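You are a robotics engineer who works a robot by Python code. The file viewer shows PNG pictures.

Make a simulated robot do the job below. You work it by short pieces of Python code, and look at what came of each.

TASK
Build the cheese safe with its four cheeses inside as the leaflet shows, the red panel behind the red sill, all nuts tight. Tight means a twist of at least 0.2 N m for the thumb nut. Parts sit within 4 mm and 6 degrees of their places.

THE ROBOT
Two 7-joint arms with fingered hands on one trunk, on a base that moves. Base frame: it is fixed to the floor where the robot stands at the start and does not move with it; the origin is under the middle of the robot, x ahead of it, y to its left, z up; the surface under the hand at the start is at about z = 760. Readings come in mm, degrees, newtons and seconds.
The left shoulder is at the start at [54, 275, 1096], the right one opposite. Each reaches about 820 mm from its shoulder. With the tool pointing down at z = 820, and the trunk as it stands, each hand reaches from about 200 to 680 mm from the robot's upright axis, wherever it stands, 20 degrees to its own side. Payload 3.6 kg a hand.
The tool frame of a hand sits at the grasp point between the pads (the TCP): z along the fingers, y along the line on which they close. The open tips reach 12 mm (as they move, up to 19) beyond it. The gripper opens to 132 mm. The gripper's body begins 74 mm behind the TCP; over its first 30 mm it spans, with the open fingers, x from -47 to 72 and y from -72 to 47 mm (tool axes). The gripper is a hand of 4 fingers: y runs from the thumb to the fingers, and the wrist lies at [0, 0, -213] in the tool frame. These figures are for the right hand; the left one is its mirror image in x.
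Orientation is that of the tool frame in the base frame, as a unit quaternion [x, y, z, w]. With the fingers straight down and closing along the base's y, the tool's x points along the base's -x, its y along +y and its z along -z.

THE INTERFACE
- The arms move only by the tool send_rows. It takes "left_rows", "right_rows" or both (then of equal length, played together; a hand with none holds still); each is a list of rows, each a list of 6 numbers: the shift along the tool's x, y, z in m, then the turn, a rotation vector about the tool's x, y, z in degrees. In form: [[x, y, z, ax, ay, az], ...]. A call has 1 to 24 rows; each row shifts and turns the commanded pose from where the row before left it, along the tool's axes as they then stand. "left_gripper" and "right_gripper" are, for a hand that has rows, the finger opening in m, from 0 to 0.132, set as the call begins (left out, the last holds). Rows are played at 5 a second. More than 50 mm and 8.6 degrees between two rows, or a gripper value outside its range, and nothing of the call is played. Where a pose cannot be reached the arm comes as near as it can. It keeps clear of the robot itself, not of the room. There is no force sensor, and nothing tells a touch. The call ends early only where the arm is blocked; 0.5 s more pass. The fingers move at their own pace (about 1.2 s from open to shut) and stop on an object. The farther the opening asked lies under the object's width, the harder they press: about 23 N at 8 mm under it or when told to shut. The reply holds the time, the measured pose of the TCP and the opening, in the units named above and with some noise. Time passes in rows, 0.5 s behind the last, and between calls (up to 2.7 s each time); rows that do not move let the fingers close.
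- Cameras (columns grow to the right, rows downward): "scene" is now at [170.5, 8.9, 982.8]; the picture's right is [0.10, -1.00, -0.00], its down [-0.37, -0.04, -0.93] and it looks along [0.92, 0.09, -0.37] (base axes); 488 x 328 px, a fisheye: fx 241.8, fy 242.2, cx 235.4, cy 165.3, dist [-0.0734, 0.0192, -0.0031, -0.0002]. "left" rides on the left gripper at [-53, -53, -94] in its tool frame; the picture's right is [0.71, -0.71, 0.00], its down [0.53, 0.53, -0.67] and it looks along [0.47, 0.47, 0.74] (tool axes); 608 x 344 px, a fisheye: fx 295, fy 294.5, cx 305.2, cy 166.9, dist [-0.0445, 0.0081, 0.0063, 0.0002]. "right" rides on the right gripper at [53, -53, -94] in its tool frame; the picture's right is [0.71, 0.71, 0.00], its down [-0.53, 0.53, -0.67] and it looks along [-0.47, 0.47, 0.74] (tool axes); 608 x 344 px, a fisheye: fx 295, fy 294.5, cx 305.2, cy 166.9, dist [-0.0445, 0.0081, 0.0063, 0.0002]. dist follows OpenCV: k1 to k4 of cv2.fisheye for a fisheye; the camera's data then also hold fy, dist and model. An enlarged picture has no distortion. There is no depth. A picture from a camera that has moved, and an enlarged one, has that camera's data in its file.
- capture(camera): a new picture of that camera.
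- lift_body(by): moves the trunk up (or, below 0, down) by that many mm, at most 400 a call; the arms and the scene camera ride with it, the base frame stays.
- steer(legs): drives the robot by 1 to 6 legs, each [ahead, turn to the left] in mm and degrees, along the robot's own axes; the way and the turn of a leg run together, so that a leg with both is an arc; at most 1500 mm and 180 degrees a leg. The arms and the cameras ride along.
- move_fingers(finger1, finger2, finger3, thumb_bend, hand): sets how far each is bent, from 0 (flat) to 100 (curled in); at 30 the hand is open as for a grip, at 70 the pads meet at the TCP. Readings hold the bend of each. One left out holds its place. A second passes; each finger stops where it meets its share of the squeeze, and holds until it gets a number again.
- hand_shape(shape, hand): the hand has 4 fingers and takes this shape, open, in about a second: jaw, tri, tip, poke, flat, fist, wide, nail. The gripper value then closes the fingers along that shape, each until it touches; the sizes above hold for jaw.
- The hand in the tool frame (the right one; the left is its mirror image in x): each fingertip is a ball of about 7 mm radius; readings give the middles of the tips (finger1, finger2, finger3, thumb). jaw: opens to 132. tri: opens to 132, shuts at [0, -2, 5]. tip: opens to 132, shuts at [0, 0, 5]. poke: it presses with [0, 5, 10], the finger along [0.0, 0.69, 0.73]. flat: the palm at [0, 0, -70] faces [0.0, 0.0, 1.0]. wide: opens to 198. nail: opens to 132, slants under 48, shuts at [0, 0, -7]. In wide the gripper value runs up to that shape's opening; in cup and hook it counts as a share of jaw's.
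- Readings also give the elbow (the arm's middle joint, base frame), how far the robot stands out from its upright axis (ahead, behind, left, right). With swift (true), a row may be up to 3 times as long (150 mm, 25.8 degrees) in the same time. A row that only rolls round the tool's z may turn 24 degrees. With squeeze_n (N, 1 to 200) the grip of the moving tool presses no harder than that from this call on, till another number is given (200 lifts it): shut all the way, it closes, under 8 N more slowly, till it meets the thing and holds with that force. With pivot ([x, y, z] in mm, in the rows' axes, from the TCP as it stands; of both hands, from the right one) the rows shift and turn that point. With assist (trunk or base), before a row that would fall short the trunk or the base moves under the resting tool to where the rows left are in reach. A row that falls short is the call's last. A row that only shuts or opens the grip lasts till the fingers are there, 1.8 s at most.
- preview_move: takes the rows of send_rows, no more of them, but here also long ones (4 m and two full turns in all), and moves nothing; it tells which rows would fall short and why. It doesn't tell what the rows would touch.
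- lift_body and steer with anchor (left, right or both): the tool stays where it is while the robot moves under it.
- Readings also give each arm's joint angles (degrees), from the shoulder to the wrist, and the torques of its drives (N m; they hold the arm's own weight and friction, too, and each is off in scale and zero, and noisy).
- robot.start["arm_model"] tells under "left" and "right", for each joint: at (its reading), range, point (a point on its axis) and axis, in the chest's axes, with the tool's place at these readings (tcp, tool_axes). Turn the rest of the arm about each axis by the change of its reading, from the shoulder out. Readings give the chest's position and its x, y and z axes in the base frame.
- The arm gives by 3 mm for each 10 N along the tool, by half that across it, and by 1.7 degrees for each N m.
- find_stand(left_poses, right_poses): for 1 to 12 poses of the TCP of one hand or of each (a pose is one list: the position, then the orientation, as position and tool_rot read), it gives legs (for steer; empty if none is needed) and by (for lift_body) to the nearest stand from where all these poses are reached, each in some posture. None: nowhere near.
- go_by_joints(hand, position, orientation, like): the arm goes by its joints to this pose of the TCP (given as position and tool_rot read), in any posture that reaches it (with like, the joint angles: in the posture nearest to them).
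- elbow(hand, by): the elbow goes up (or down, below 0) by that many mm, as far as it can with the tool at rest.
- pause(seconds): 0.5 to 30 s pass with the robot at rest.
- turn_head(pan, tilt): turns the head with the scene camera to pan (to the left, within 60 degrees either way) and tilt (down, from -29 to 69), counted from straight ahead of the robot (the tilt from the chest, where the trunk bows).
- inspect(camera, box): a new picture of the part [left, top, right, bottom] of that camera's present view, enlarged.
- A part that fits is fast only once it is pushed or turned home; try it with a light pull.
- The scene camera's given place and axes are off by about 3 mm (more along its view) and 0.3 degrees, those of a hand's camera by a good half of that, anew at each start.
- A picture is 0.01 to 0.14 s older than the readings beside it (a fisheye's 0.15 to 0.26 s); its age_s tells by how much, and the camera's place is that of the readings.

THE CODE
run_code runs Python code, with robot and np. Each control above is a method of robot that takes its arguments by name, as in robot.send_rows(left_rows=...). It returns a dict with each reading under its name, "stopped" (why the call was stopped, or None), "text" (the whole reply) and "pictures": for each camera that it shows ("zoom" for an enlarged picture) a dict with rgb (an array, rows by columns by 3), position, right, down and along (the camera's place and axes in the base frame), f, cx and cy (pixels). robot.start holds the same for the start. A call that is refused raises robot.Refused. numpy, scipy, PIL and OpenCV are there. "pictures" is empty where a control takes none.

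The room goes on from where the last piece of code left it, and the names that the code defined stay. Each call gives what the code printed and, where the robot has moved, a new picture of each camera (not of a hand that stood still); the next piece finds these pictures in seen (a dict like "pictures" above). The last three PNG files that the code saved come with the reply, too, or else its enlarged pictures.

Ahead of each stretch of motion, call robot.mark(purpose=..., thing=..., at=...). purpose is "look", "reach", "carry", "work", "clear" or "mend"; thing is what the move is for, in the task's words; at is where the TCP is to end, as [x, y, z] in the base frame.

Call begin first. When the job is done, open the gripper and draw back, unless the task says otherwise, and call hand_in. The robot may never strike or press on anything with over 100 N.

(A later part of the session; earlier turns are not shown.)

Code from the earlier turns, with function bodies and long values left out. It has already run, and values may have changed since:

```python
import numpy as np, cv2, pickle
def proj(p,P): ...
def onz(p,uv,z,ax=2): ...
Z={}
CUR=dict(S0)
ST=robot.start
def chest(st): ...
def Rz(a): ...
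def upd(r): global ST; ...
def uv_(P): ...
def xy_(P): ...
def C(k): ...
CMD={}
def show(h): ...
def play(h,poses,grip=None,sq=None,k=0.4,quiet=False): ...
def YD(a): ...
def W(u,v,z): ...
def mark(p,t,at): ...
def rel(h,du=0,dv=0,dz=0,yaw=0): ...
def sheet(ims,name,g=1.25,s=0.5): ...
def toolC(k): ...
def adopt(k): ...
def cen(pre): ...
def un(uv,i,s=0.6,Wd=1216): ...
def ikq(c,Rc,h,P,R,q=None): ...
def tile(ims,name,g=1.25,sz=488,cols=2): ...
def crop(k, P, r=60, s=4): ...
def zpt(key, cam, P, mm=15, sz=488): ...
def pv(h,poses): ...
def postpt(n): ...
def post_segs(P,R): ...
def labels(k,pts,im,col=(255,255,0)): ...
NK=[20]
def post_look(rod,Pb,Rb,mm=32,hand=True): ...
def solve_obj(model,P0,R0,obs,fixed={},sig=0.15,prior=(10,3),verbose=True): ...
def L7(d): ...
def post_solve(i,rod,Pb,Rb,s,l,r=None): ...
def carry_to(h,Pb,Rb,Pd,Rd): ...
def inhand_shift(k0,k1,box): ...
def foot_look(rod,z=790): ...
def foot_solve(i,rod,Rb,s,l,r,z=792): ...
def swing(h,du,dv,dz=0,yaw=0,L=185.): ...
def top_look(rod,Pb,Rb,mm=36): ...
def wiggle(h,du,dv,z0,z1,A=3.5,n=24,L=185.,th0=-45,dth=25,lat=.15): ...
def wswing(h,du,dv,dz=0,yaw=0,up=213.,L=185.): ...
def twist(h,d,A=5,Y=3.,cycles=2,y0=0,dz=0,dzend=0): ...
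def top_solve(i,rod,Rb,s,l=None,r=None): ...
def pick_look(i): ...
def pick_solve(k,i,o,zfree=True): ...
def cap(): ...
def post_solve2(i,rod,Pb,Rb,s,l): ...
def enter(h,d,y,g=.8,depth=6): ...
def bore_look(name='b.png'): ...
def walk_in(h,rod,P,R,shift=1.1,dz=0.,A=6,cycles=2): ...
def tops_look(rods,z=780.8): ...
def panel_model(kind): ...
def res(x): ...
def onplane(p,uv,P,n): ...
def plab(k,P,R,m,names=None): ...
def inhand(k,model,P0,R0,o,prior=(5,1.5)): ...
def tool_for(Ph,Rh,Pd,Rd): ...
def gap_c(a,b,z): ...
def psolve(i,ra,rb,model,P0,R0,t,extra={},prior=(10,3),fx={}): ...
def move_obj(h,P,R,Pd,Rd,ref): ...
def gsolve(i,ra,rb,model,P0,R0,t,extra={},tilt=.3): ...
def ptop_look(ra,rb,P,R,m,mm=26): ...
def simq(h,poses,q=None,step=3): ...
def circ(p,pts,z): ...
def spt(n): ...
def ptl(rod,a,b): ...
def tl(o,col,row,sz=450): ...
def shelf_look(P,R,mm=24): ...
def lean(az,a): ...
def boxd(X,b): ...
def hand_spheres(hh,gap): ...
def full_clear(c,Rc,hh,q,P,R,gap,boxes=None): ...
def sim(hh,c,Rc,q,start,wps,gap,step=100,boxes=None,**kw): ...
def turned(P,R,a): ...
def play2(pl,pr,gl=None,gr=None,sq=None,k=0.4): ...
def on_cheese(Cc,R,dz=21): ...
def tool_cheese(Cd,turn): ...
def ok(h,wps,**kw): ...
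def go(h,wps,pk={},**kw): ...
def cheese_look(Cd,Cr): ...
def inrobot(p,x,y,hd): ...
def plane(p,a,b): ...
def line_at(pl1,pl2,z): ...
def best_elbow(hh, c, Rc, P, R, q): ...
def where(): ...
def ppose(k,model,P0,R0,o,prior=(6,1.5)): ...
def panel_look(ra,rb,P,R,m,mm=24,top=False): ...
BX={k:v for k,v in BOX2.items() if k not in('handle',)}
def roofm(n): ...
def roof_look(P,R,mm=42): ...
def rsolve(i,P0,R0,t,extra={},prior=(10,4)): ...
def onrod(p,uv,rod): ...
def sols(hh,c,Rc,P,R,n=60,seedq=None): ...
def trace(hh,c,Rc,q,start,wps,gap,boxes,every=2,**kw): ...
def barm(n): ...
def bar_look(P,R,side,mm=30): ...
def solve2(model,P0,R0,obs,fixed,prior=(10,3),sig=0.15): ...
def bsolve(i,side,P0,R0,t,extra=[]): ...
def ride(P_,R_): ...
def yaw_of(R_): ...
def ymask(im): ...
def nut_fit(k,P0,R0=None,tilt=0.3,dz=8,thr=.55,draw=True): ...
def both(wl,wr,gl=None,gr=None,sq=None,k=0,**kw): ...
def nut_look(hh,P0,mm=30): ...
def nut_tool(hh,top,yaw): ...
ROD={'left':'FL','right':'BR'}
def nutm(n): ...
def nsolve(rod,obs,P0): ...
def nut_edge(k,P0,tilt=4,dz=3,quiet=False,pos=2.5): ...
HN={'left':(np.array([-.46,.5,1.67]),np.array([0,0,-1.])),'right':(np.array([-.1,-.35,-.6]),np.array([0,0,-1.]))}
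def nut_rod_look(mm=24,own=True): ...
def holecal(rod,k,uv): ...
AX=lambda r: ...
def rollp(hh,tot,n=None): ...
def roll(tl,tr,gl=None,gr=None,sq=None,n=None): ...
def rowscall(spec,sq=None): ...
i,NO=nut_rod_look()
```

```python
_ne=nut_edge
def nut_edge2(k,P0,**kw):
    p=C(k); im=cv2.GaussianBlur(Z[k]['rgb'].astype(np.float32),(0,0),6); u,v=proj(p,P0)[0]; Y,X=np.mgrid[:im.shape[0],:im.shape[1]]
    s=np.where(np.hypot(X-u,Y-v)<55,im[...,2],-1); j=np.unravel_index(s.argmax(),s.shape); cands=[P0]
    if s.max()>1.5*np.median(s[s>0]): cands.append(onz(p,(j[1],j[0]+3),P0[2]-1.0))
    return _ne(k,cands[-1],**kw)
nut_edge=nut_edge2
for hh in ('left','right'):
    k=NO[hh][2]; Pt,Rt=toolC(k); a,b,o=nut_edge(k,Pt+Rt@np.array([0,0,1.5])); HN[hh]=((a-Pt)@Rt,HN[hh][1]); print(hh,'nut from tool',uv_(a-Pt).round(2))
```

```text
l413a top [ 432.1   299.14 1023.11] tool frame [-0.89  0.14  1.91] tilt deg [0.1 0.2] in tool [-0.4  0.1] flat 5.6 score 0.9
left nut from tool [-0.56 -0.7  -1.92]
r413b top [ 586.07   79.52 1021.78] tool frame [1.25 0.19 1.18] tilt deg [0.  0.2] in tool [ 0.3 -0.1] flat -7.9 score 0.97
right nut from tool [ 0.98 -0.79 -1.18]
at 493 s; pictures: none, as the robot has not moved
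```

```python
play('right',[rel('right',1.1,-0.9,0)],k=0)
rowscall({'left':(0,None,330),'right':(0,None,322)},sq=16)
rowscall({'left':(38,None,-330),'right':(38,None,-328)})
cap(); i,NO=nut_rod_look()
for hh in NO: print(hh,'nut from tool',uv_(NO[hh][0]-toolC(NO[hh][2])[0]).round(2))
```

```text
right t=494 uv [ 588.4   79.9 1023.5] d_uv [-1.9  0.2  0.4] d_rot [-0.07  0.15 -0.28] gap 38.8 elbow [ 516. -200. 1247.] q [  91.    5.  -74.   51.   88.  -88. -158.] tq [12.47, 2.99, 2.48, 0.85, -0.23, -0.04, -0.01]
left t=498 uv [ 430.2  300.5 1022.8] d_uv [ 0.9  0.4 -0.9] d_rot [-0.18  0.29 -0.35] gap 19.7 elbow [ 174.  437. 1229.] q [  58.   70.  -54.  112.  -94.   92. -164.] tq [15.01, 5.5, 7.11, -0.82, -0.35, -0.28, 0.16]
right t=498 uv [ 588.3   80.2 1021.4] d_uv [-2.   0.4 -1.7] d_rot [ 0.12  0.46 -0.17] gap 20.7 elbow [ 517. -203. 1243.] q [ 90.   5. -71.  51.  85. -89. 164.] tq [13.78, 2.79, 3.17, 0.98, -0.26, -0.23, 0.02]
left t=502 uv [ 430.   300.5 1024.3] d_uv [0.7 0.5 0.6] d_rot [0.08 0.14 0.21] gap 37.6 elbow [ 180.  432. 1194.] q [ 50.  65. -42. 112. -99. 100. 166.] tq [13.3, 5.43, 5.57, -0.13, 0.29, 0.13, 0.22]
right t=502 uv [ 589.    79.6 1023.5] d_uv [-1.3 -0.1  0.4] d_rot [0.03 0.11 0.22] gap 38.2 elbow [ 519. -205. 1250.] q [  91.    5.  -74.   51.   88.  -88. -164.] tq [12.73, 2.55, 2.51, 1.48, -0.23, 0.0, 0.02]
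l414a top [ 430.01  299.11 1021.49] tool frame [-0.39  0.4   1.82] tilt deg [-0.   0.4] in tool [-0.4  0.7] flat -14.0 score 0.85
r414b top [ 587.25   78.37 1020.8 ] tool frame [-0.73  0.89  2.25] tilt deg [-0.   0.2] in tool [0.2 0.1] flat 5.7 score 0.97
pictures 414
left nut from tool [-0.02 -0.54 -1.83]
right nut from tool [-1.03 -0.52 -2.25]
at 502 s; pictures: scene, right, a.png
```

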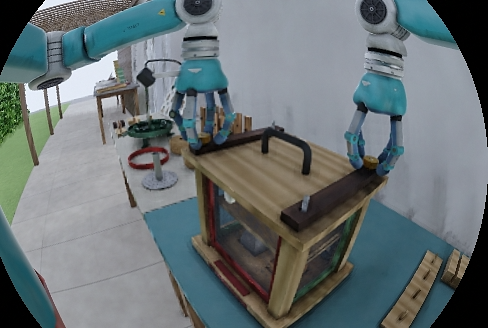

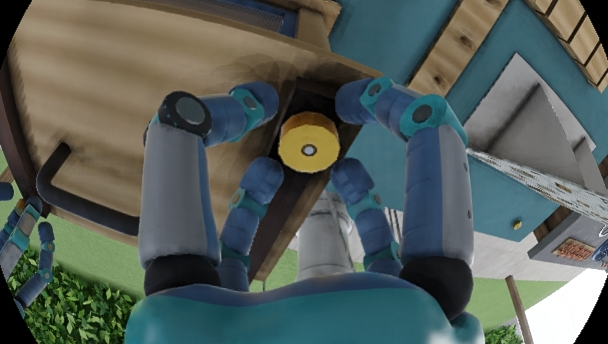

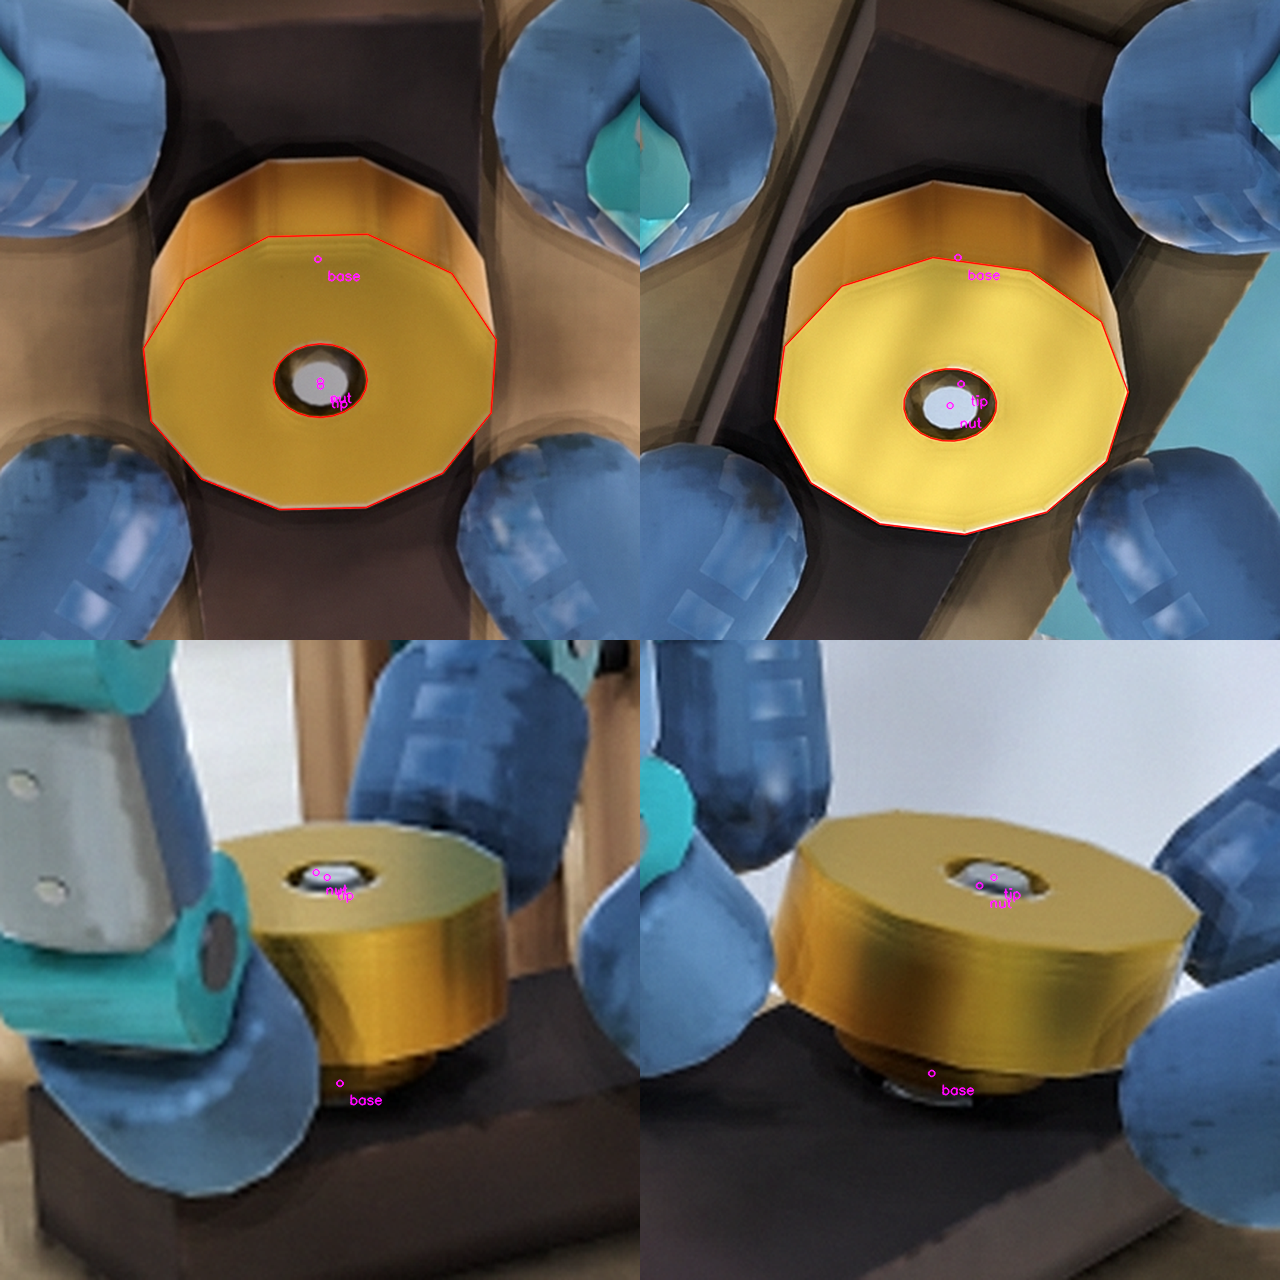

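```python
rowscall({'left':(0,None,235),'right':(0,None,235)},sq=18)
def tq7(hh): return ST[hh+'_joint torques'][6]
print('twist',tq7('left'),tq7('right'))
if abs(tq7('left')-0.19)<.12 and abs(tq7('right'))<.12: roll(95,95); print('twist',tq7('left'),tq7('right'))
cap(); i,NO=nut_rod_look()
```

```text
left t=505 uv [ 429.1  300.1 1022.4] d_uv [-0.2  0.1 -1.3] d_rot [ 0.    0.   -0.21] gap 19.8 elbow [ 175.  438. 1224.] q [ 56.  69. -51. 112. -95.  93. -69.] tq [14.71, 6.65, 6.84, -0.9, -0.4, 0.2, 0.11]
right t=505 uv [ 588.    79.2 1020.1] d_uv [-2.3 -0.5 -3. ] d_rot [-0.24  0.08 -0.13] gap 21.2 elbow [ 517. -201. 1244.] q [ 90.   5. -71.  51.  86. -89.  71.] tq [13.92, 2.72, 3.38, 2.09, -0.21, 0.85, 0.04]
twist 0.11 0.04
left t=507 uv [ 429.4  300.7 1021.3] d_uv [ 0.1  0.7 -2.4] d_rot [-0.16  0.04 -0.35] gap 19.7 elbow [ 176.  438. 1228.] q [  57.   70.  -53.  112.  -94.   92. -164.] tq [15.45, 6.77, 7.5, -1.31, -0.45, 0.31, 0.13]
right t=507 uv [ 588.5   80.7 1021.6] d_uv [-1.8  1.  -1.5] d_rot [-0.1   0.35 -0.02] gap 21.1 elbow [ 517. -199. 1243.] q [ 89.   5. -70.  51.  85. -89. 166.] tq [15.01, 3.77, 3.34, 1.29, -0.46, -0.16, -0.03]
twist 0.13 -0.03
l415a top [ 430.79  299.68 1021.28] tool frame [-0.42  0.13  1.23] tilt deg [-0.1  0.5] in tool [-0.5  0.3] flat -1.0 score 0.6
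r415b top [ 586.53   77.98 1019.63] tool frame [-0.46  0.53  1.75] tilt deg [-0.1 -0. ] in tool [0.5 0. ] flat -14.9 score 0.73
pictures 415
at 507 s; pictures: scene, right, left, a.png
```

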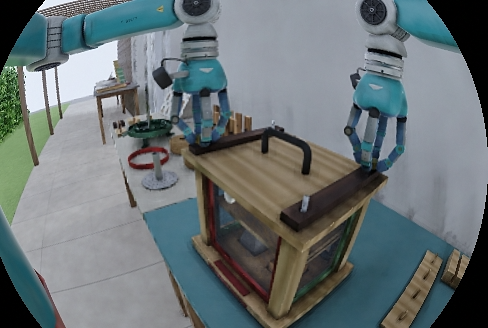

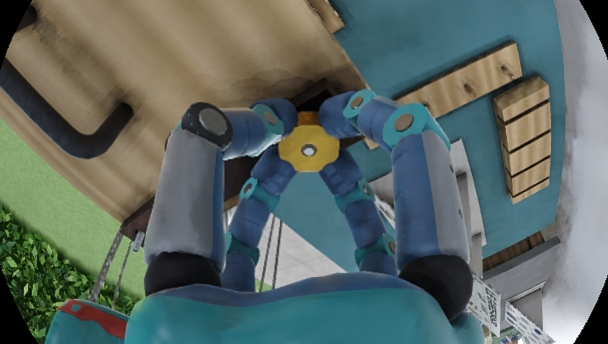

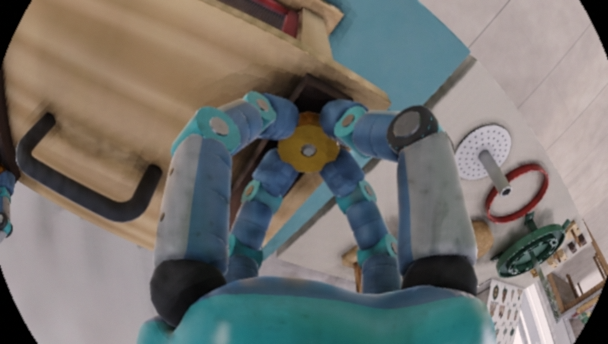

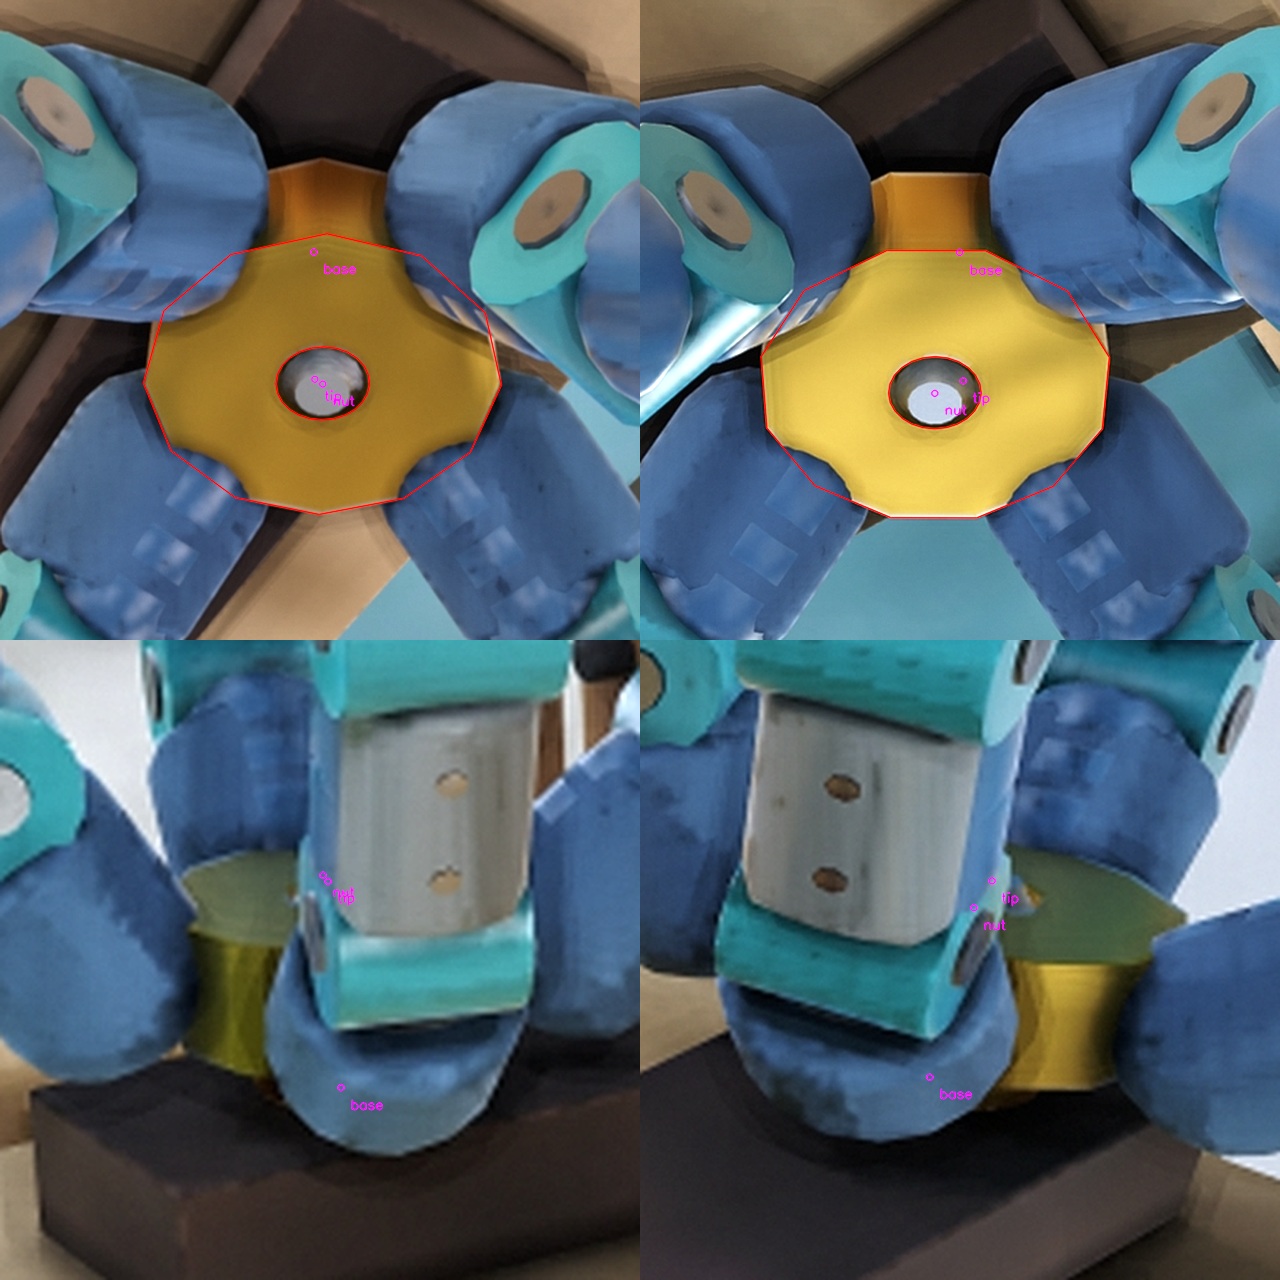

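```python
rowscall({'left':(38,None,-329),'right':(38,None,-330)})
Z0={'left':0.19,'right':0.0}
rowscall({'left':(0,None,60),'right':(0,None,60)},sq=22)
print('twist',round(Z0['left']-tq7('left'),2),round(tq7('right'),2))
cap(); i,NO=nut_rod_look()
```

```text
left t=511 uv [ 430.1  300.8 1024.3] d_uv [0.7 0.7 0.6] d_rot [ 0.14 -0.08  0.08] gap 38.4 elbow [ 176.  432. 1200.] q [ 50.  65. -43. 112. -99.  99. 165.] tq [12.49, 6.09, 5.81, 0.25, 0.3, 0.04, 0.26]
right t=511 uv [ 588.9   78.5 1022.1] d_uv [-1.4 -1.2 -1. ] d_rot [-0.25 -0.04  0.33] gap 37.8 elbow [ 514. -200. 1249.] q [  91.    5.  -74.   51.   88.  -88. -164.] tq [12.45, 3.26, 2.64, 1.38, -0.29, -0.03, 0.0]
left t=514 uv [ 429.5  300.8 1022.6] d_uv [ 0.1  0.8 -1.1] d_rot [-0.08  0.14 -0.18] gap 23.3 elbow [ 175.  434. 1206.] q [ 52.  66. -45. 112. -97.  97. 105.] tq [14.23, 7.95, 7.45, 0.22, 0.0, 0.71, 0.13]
right t=514 uv [ 589.7   79.6 1021.2] d_uv [-0.6 -0.1 -1.9] d_rot [-0.23  0.25 -0.15] gap 21.9 elbow [ 517. -202. 1250.] q [  91.    5.  -74.   51.   88.  -88. -104.] tq [15.41, 3.68, 3.69, 1.2, -0.25, 0.01, 0.0]
twist 0.06 0.0
l416a top [ 431.36  300.12 1020.87] tool frame [-0.09  0.59  2.53] tilt deg [1.4 1. ] in tool [-1.   1.3] flat 10.2 score 0.59
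r416b top [ 586.88   80.18 1020.25] tool frame [-0.31  0.05  2.31] tilt deg [-0.  -0.2] in tool [-0.3 -0.4] flat -5.2 score 0.68
pictures 416
at 514 s; pictures: scene, right, left, a.png
```

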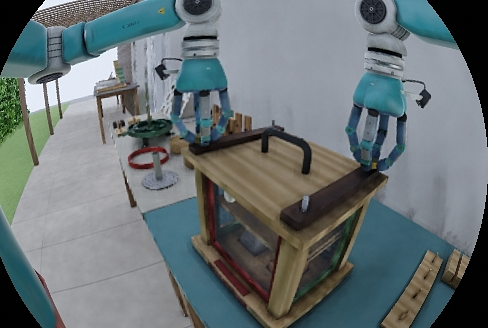

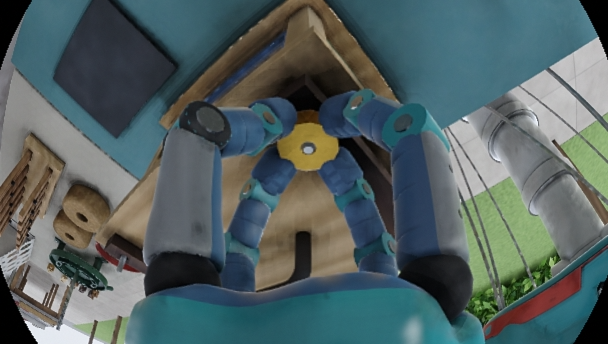

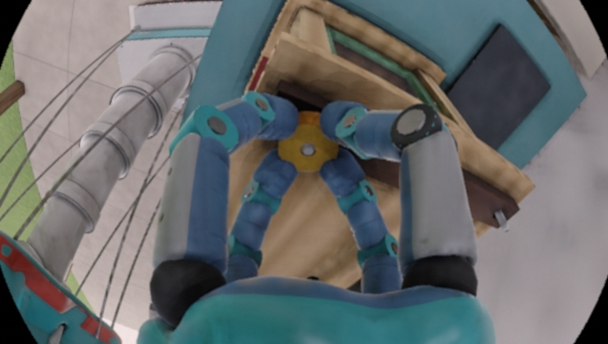

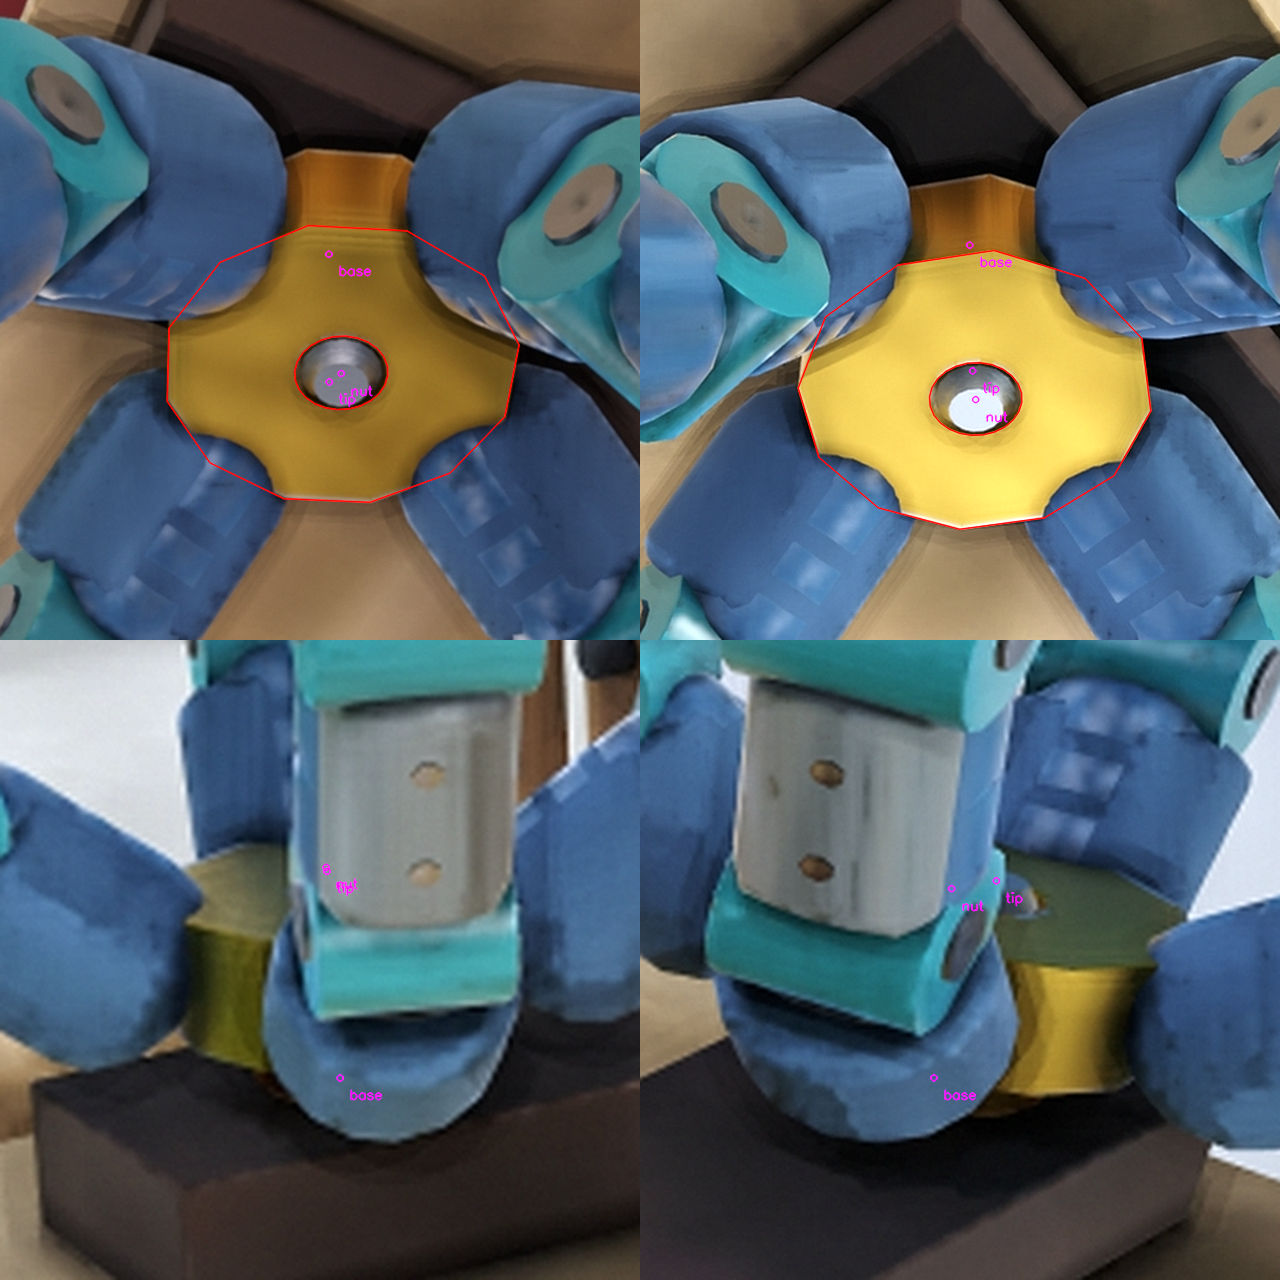

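```python
def flats(show_=False):
    NK[0]+=1; i=NK[0]; out={}; ims=[]
    for hh in ROD:
        upd(robot.capture(camera=hh)); p=CUR[hh]; Z['_t']=p
        Pt,Rt=CMD[hh]; k=zpt(f'{hh[0]}{i}a',hh,Pt+Rt@HN[hh][0],19,640); Pt,Rt=toolC(k)
        a,b,im=_ne(k,Pt+Rt@HN[hh][0],quiet=True); HN[hh]=((a-Pt)@Rt,HN[hh][1]); ims.append(im)
        p=C(k); f=cv2.GaussianBlur(Z[k]['rgb'].astype(np.float32),(0,0),1.5); u,v=proj(p,a)[0]; Y,X=np.mgrid[:f.shape[0],:f.shape[1]]
        out[hh]=(yaw_of(b)+15-yaw_of(Rt)+15)%30-15
        print(hh,'flat',round(out[hh],1),'in tool',HN[hh][0].round(2),'j7',ST[hh+'_joint angles'][6],'twist',round(abs(tq7(hh)-Z0[hh]),2))
    tile(ims,'a.png',1.4,640,2); return out
roll(45,45,n=3); F=flats()
```

```text
left t=515 uv [ 429.3  300.6 1022.6] d_uv [-0.   0.6 -1.1] d_rot [-0.05  0.32  0.1 ] gap 23.2 elbow [ 174.  434. 1210.] q [ 53.  67. -47. 112. -96.  96.  60.] tq [14.87, 8.02, 7.41, -0.25, -0.01, 0.75, 0.12]
right t=515 uv [ 589.9   79.5 1021.2] d_uv [-0.4 -0.2 -1.9] d_rot [-0.4   0.09 -0.07] gap 21.9 elbow [ 518. -204. 1251.] q [ 91.   5. -74.  51.  88. -88. -59.] tq [15.39, 2.43, 4.03, 1.49, -0.01, 0.57, 0.0]
left flat 12.1 in tool [0.42 0.54 2.82] j7 60.1 twist 0.07
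right flat -4.6 in tool [-0.35 -0.22  2.57] j7 -59.0 twist 0.0
at 515 s; pictures: scene, right, left, a.png
```

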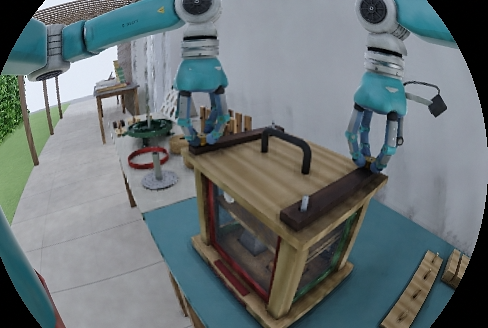

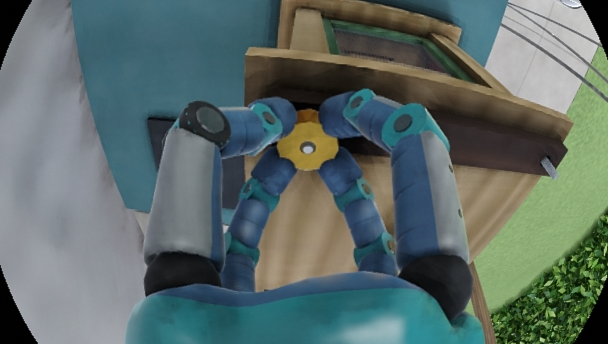

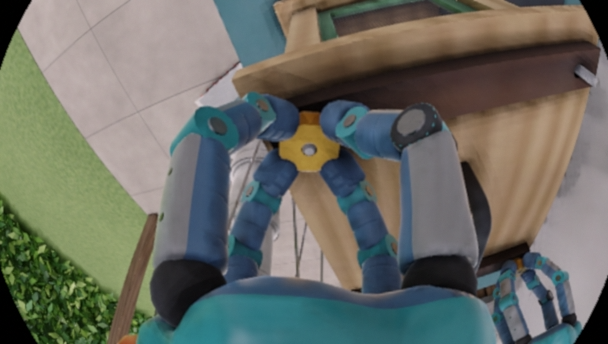

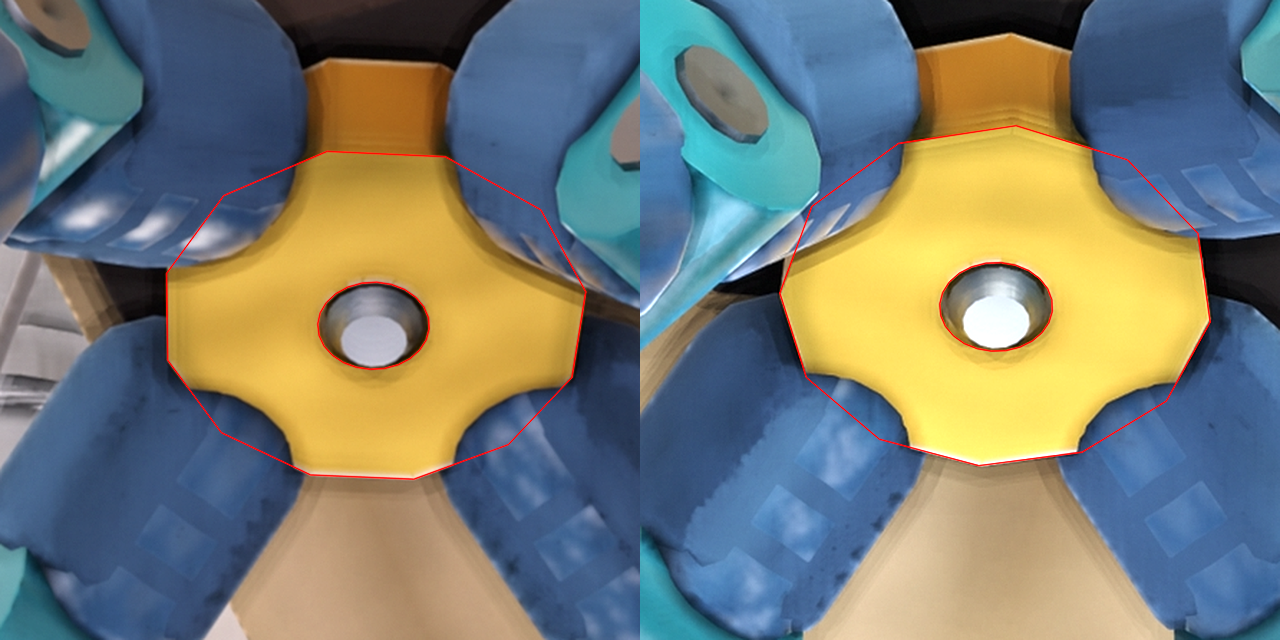

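```python
act={'left':True,'right':True}
for s in range(5):
    roll(45 if act['left'] else None,45 if act['right'] else None,n=2); F2=flats()
    for hh in act:
        d=(F2[hh]-F[hh]+10)%30-10
        if act[hh] and (d>4.5 or abs(tq7(hh)-Z0[hh])>.17): act[hh]=False; print('-->',hh,'resists, slip',round(d,1))
    F=F2
    if not all(act.values()): break
```

```text
left t=516 uv [ 429.2  300.5 1022.5] d_uv [-0.1  0.5 -1.2] d_rot [-0.12  0.2   0.24] gap 23.3 elbow [ 175.  436. 1215.] q [ 54.  68. -48. 112. -96.  95.  15.] tq [14.83, 6.85, 8.22, -0.79, -0.25, 0.15, 0.09]
right t=516 uv [ 590.2   79.6 1021.2] d_uv [-0.1 -0.1 -1.9] d_rot [-0.11  0.23 -0.13] gap 21.5 elbow [ 518. -200. 1244.] q [ 90.   5. -72.  51.  86. -89. -14.] tq [15.4, 2.23, 4.02, 2.18, 0.11, 0.49, 0.0]
left flat 13.2 in tool [0.24 0.07 2.73] j7 15.1 twist 0.1
right flat -4.0 in tool [-0.29 -0.34  2.58] j7 -14.4 twist 0.0
left t=517 uv [ 430.2  300.6 1023.6] d_uv [ 0.9  0.5 -0.1] d_rot [0.1  0.13 0.11] gap 23.3 elbow [ 175.  438. 1222.] q [ 55.  68. -50. 112. -96.  94. -30.] tq [15.96, 7.57, 7.58, 0.09, -0.02, 0.89, 0.04]
right t=517 uv [ 589.8   79.3 1021.1] d_uv [-0.5 -0.4 -2. ] d_rot [-0.01  0.26 -0.07] gap 21.5 elbow [ 517. -203. 1246.] q [ 90.   5. -71.  52.  86. -89.  31.] tq [15.33, 2.64, 3.73, 1.18, -0.16, 0.17, 0.03]
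left flat 14.9 in tool [ 0.22 -0.14  3.06] j7 -29.6 twist 0.15
right flat -1.6 in tool [-0.41 -0.45  2.42] j7 30.8 twist 0.03
left t=518 uv [ 430.4  300.7 1024. ] d_uv [1.  0.7 0.3] d_rot [-0.08  0.14  0.28] gap 23.3 elbow [ 176.  439. 1222.] q [ 56.  69. -51. 112. -95.  93. -75.] tq [15.31, 7.17, 8.27, -0.03, 0.08, 0.22, -0.11]
right t=518 uv [ 589.5   79.7 1021.3] d_uv [-0.8  0.  -1.8] d_rot [-0.4  0.1  0.1] gap 21.4 elbow [ 516. -201. 1245.] q [ 90.   5. -71.  51.  86. -89.  76.] tq [14.94, 2.51, 3.59, 1.14, -0.1, 0.55, 0.16]
left flat -10.3 in tool [-0.01 -0.32  3.47] j7 -74.7 twist 0.3
right flat 2.8 in tool [-0.76 -0.62  2.61] j7 75.7 twist 0.16
--> left resists, slip 4.8
at 517 s; pictures: scene, right, left, a.png
```

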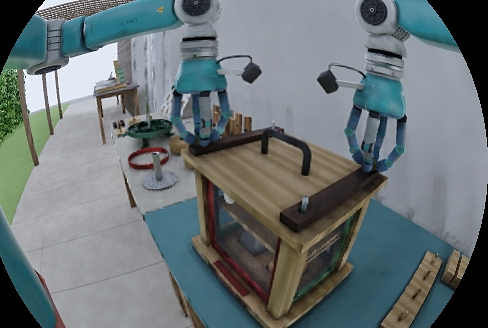

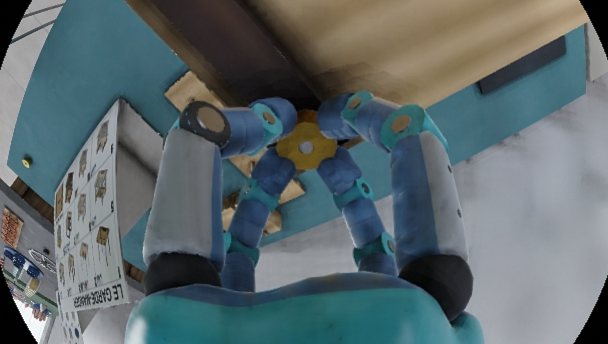

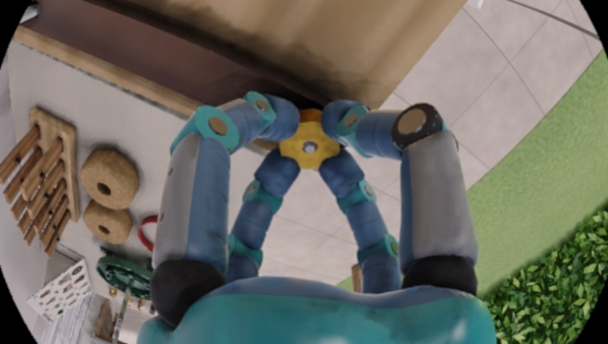

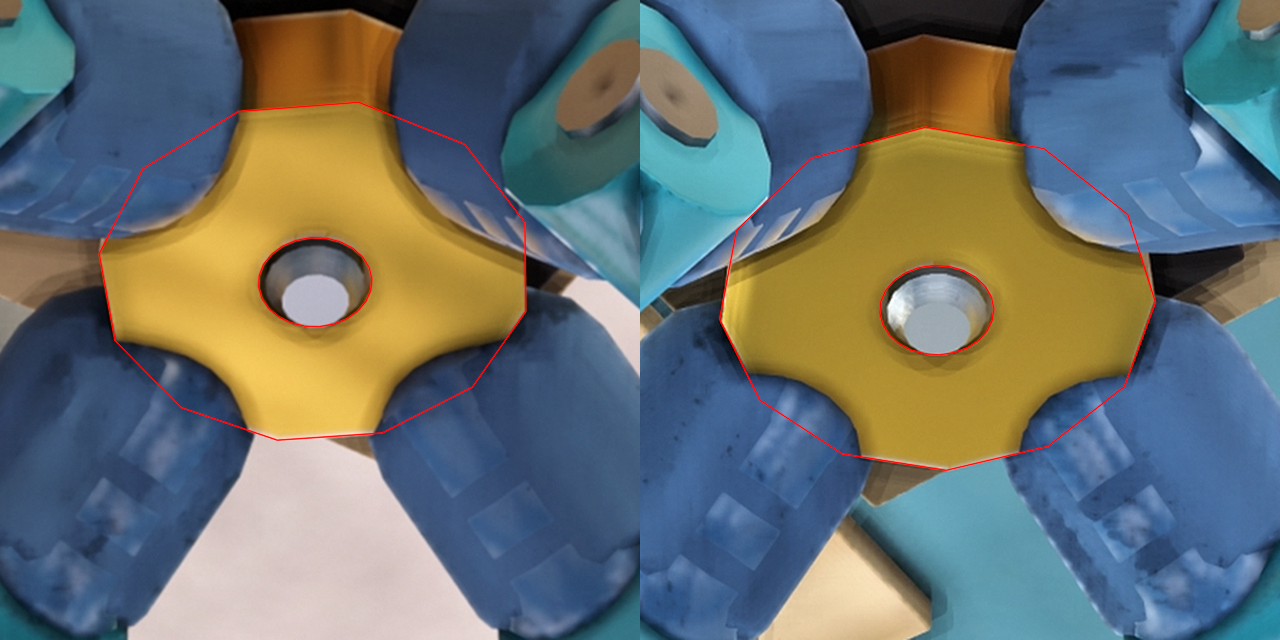

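```python
roll(24,50,n=3); F2=flats(); print({hh:round((F2[hh]-F[hh]+10)%30-10,1) for hh in F}); F=F2
```

```text
left t=519 uv [ 429.4  301.2 1023.6] d_uv [ 0.1  1.2 -0.1] d_rot [0.36 0.21 0.7 ] gap 23.3 elbow [ 177.  441. 1224.] q [ 56.  69. -52. 113. -95.  93. -98.] tq [15.4, 5.85, 7.64, 0.69, 0.66, 0.25, -0.09]
right t=519 uv [ 589.4   80.1 1023.3] d_uv [-0.9  0.4  0.2] d_rot [-0.18  0.18  0.82] gap 21.4 elbow [ 520. -203. 1245.] q [ 90.   5. -71.  51.  85. -89. 125.] tq [14.47, 2.97, 3.73, 1.54, -0.22, 0.97, 0.31]
left flat -5.1 in tool [-0.26 -0.34  3.43] j7 -97.9 twist 0.28
right flat 14.9 in tool [-1.12 -0.24  3.6 ] j7 125.1 twist 0.31
{'left': np.float64(5.1), 'right': np.float64(12.1)}
at 519 s; pictures: scene, right, left, a.png
```

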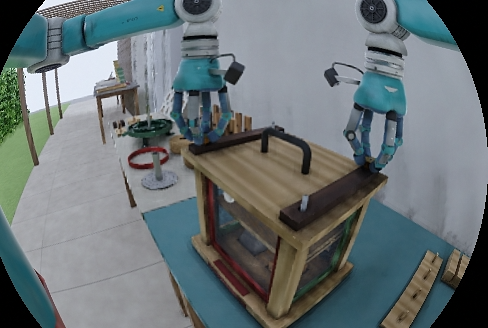

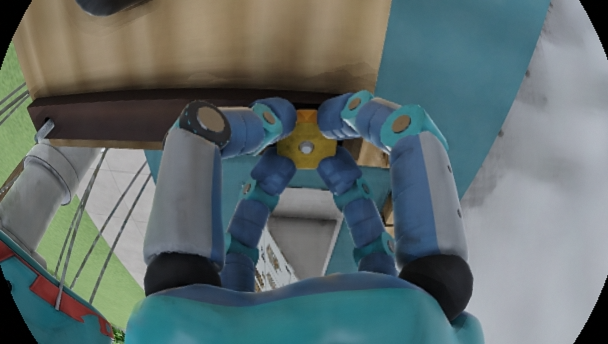

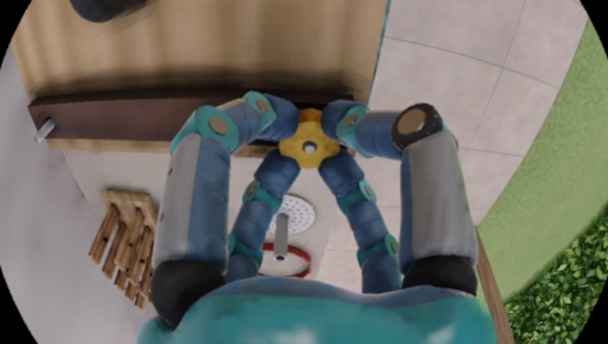

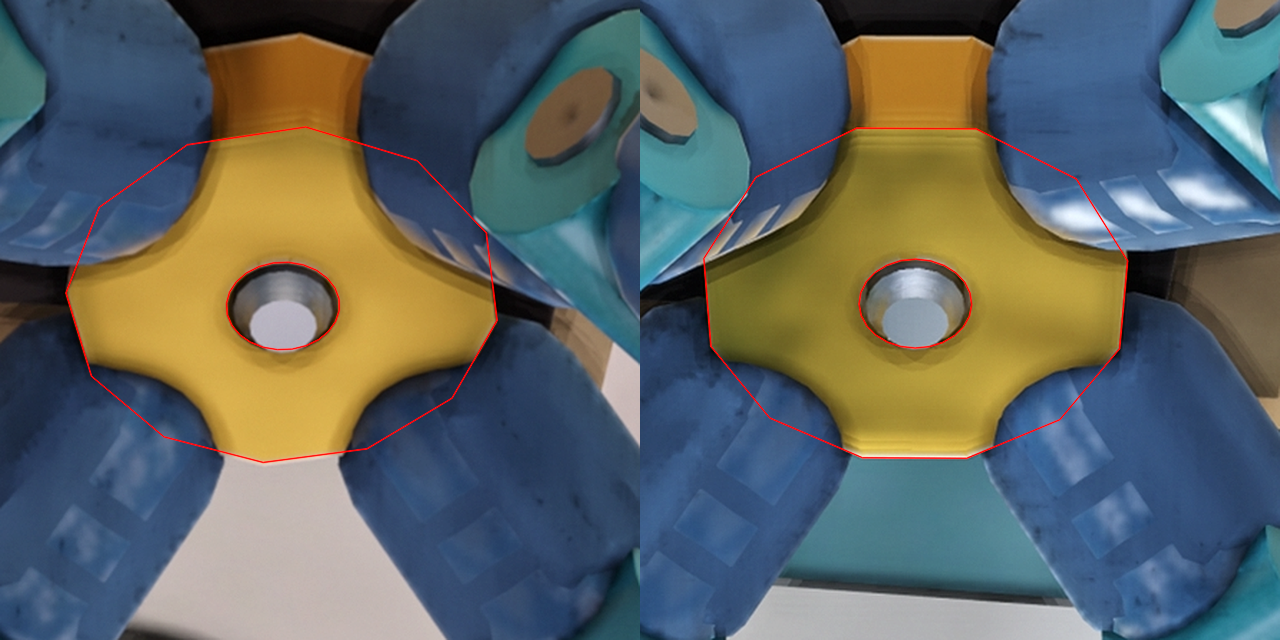

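```python
rowscall({'left':(0,None,23),'right':(0,None,16)},sq=30); F2=flats(); print({hh:round((F2[hh]-F[hh]+10)%30-10,1) for hh in F}); F=F2
```

```text
left t=520 uv [ 429.4  301.  1023.9] d_uv [0.  1.  0.2] d_rot [0.23 0.11 0.82] gap 22.9 elbow [ 174.  438. 1224.] q [  57.   69.  -52.  113.  -94.   93. -121.] tq [14.76, 5.59, 7.29, 1.11, 0.82, 0.2, -0.33]
right t=520 uv [ 589.2   80.2 1023.4] d_uv [-1.1  0.5  0.3] d_rot [0.09 0.13 1.07] gap 21.5 elbow [ 519. -200. 1248.] q [ 91.   6. -72.  52.  87. -88. 141.] tq [14.38, 3.38, 3.58, 0.85, -0.24, 0.91, 0.44]
left flat 2.9 in tool [-0.1  -0.02  3.93] j7 -120.6 twist 0.52
right flat -11.3 in tool [-0.97  0.03  3.58] j7 141.3 twist 0.44
{'left': np.float64(8.0), 'right': np.float64(3.8)}
at 520 s; pictures: scene, right, left, a.png
```

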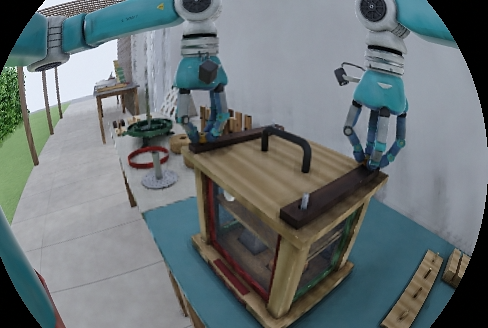

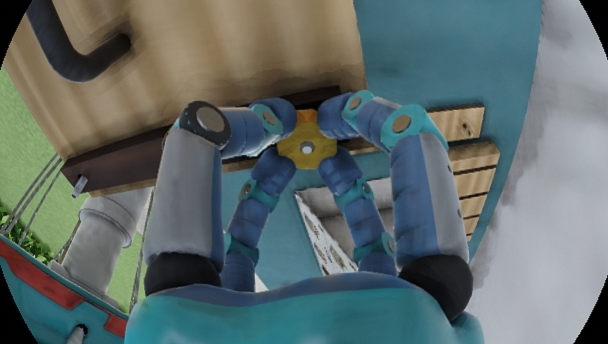

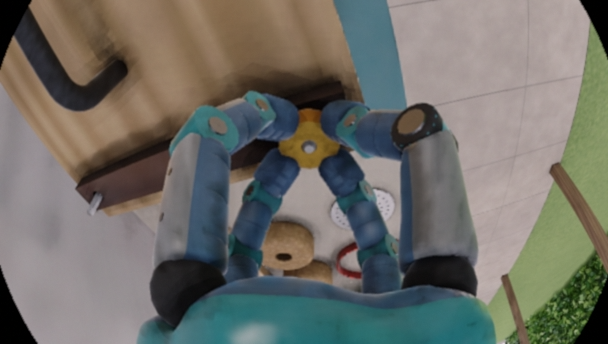

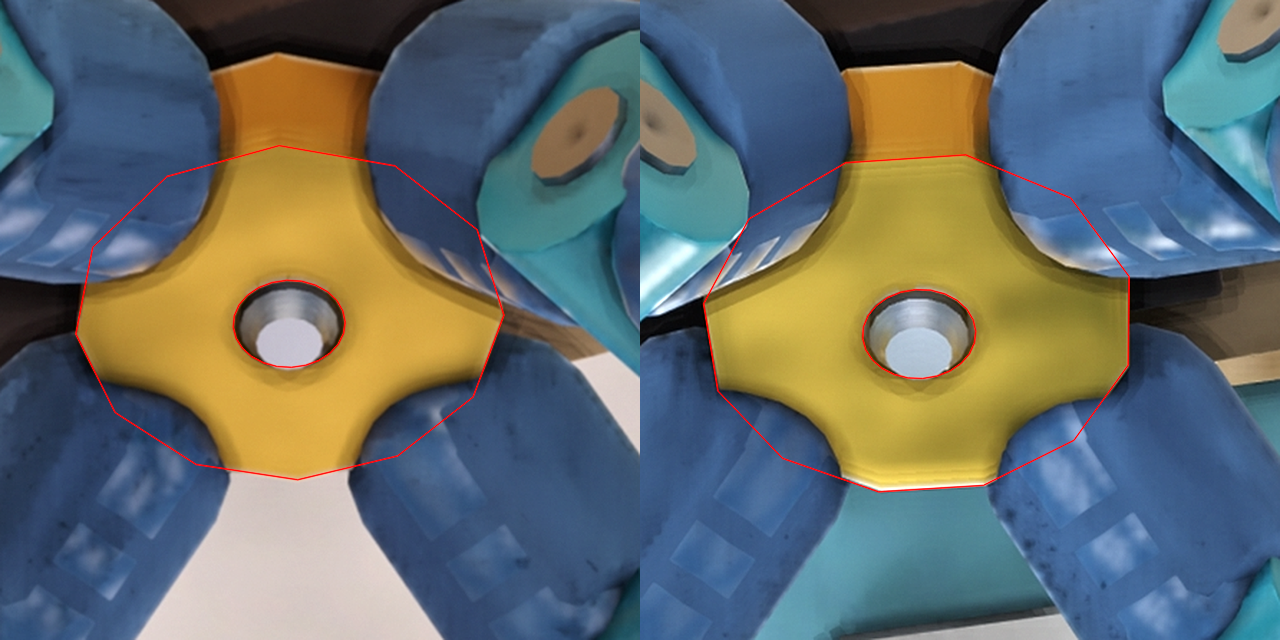

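```python
mark('clear','thumb nuts',CMD['right'][0]+[0,0,35])
rowscall({'left':(48,None,0),'right':(48,None,0)},sq=16)
a,b,o=nut_fit('r359n',W(497,447.6,775)); print('left nut flats',(yaw_of(b)+15)%30); NL2=a
a,b,o=nut_fit('r381a',W(375,-595,773)); print('right nut flats',(yaw_of(b)+15)%30); NR2=a
yl=yaw_of(CMD['left'][1]); yr=yaw_of(CMD['right'][1]); print(yl,yr)
BX['nutFL']=([418,286,1005],[444,312,1021]); BX['nutBR']=([576,65,1005],[602,91,1021])
c,Rc=chest(ST); qr=np.array(ST['right_joint angles']); ql=np.array(ST['left_joint angles'])
wr=[(CMD['right'][0]+[0,0,38],YD(-135)),(W(545,-20,1062),YD(-55)),(W(490,-120,975),YD(15)),(W(440,-270,845),YD(25)),(W(412,-430,818),YD(24)),(W(376,-592,812),YD(23.5))]
q1=trace('right',c,Rc,qr,CMD['right'],wr+[(W(375.4,-595,778),YD(23.5))],50,BX,blend=50,every=3,va=8.3)
wr2=[(W(377,-590,815),YD(23.5)),(W(410,-430,818),YD(22)),(W(438,-270,845),YD(25)),(W(460,-130,965),YD(45)),(W(445,-30,1058),YD(110)),(W(429.8,79.5,1052),YD(186))]
q2=trace('right',c,Rc,q1,(W(375.4,-595,778),YD(23.5)),wr2,26,BX,blend=60,every=3,va=8.3)
```

```text
left t=522 uv [ 430.   301.3 1024.4] d_uv [0.6 1.3 0.7] d_rot [0.23 0.11 0.21] gap 48.5 elbow [ 175.  439. 1224.] q [  57.   69.  -52.  112.  -94.   93. -121.] tq [12.35, 5.13, 5.92, -0.42, 0.23, -0.07, 0.16]
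right t=522 uv [ 589.    79.9 1023.1] d_uv [-1.3  0.2 -0. ] d_rot [ 0.21  0.15 -0.01] gap 48.3 elbow [ 521. -204. 1249.] q [ 91.   6. -72.  52.  87. -88. 142.] tq [12.67, 3.03, 2.42, 1.65, -0.23, 0.09, 0.0]
r359n top [498.84 447.41 770.66] from tool [ -10.78  150.32 -236.32] tool frame [114.08  98.47 236.32] tilt [0. 0.] flat vs finger 7.1 good 1.0
left nut flats 22.08342292072274
r381a top [ 375.68 -594.63  770.34] from tool [-47.29  73.06 -55.29] tool frame [85.58 15.58 55.35] tilt [ 0. -0.] flat vs finger 10.7 good 1.0
right nut flats 23.950324803092457
-66.00000000000003 -150.00000000000006
0 [ 590   80 1034] e0 [ 92   6 -72  51  88 -90 137] [ 520 -201 1254] {'hand': (8, 'nutBR')}
3 [ 585   69 1056] e0 [ 93   9 -71  57  89 -92 116] [ 530 -215 1266] {'hand': (23, 'nutBR')}
6 [ 569   32 1062] e0 [ 91  18 -70  74  90 -92  99] [ 552 -257 1266] {'hand': (28, 'nutBR')}
9 [ 553   -3 1059] e0 [ 88  24 -70  86  90 -92  80] [ 565 -291 1263] {}
12 [ 537  -35 1046] e0 [ 85  29 -71  97  89 -92  61] [ 573 -322 1256] {}
15 [ 520  -66 1022] e0 [ 82  33 -72 106  87 -90  40] [ 577 -349 1243] {}
18 [ 498 -107  986] e0 [ 77  38 -76 116  82 -86  20] [ 578 -385 1225] {}
21 [ 477 -160  940] e0 [ 71  45 -82 126  74 -82   7] [ 572 -430 1204] {}
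24 [ 446 -252  863] e0 [ 59  56 -92 135  55 -75   2] [ 542 -509 1172] {}
27 [ 423 -366  829] e0 [  48   75 -101  140   39  -63   -6] [ 484 -605 1196] {}
30 [ 399 -486  816] e0 [  39   94 -108  137   28  -43  -16] [ 411 -666 1259] {}
33 [ 376 -593  796] e0 [  30  102 -112  125   19  -23  -17] [ 376 -680 1289] {}
34 [ 375 -595  778] e0 [  28   99 -111  122   15  -22  -14] [ 382 -679 1272] {}
0 [ 376 -592  798] e0 [  31  103 -113  125   19  -23  -18] [ 375 -680 1291] {}
3 [ 399 -485  817] e0 [  39   94 -108  138   28  -44  -14] [ 412 -666 1260] {}
6 [ 421 -365  829] e0 [  48   74 -101  140   39  -63   -4] [ 484 -605 1196] {}
9 [ 441 -253  863] e0 [ 59  56 -93 136  54 -75  -1] [ 543 -507 1173] {}
12 [ 454 -166  934] e0 [ 73  44 -86 130  72 -80 -10] [ 573 -423 1211] {}
15 [ 456 -112  982] e0 [ 82  37 -82 123  82 -82 -30] [ 579 -371 1244] {}
18 [ 451  -68 1022] e0 [ 88  31 -78 116  89 -84 -54] [ 574 -328 1269] {}
21 [ 446  -35 1044] e0 [ 91  26 -76 110  92 -86 -79] [ 566 -297 1281] {}
24 [ 441    2 1054] e0 [  94   20  -75  102   93  -87 -105] [ 555 -264 1284] {}
27 [ 435   39 1054] e0 [  95   13  -75   93   93  -88 -131] [ 539 -231 1282] {'hand': (28, 'rodFR')}
30 [ 431   74 1052] e0 [  96    7  -74   83   93  -88 -159] [ 520 -201 1278] {'hand': (21, 'rodFR')}
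31 [ 430   80 1052] e0 [  97    6  -74   82   93  -88 -163] [ 517 -196 1278] {'hand': (23, 'rodFR')}
at 522 s; pictures: scene, right, left
```

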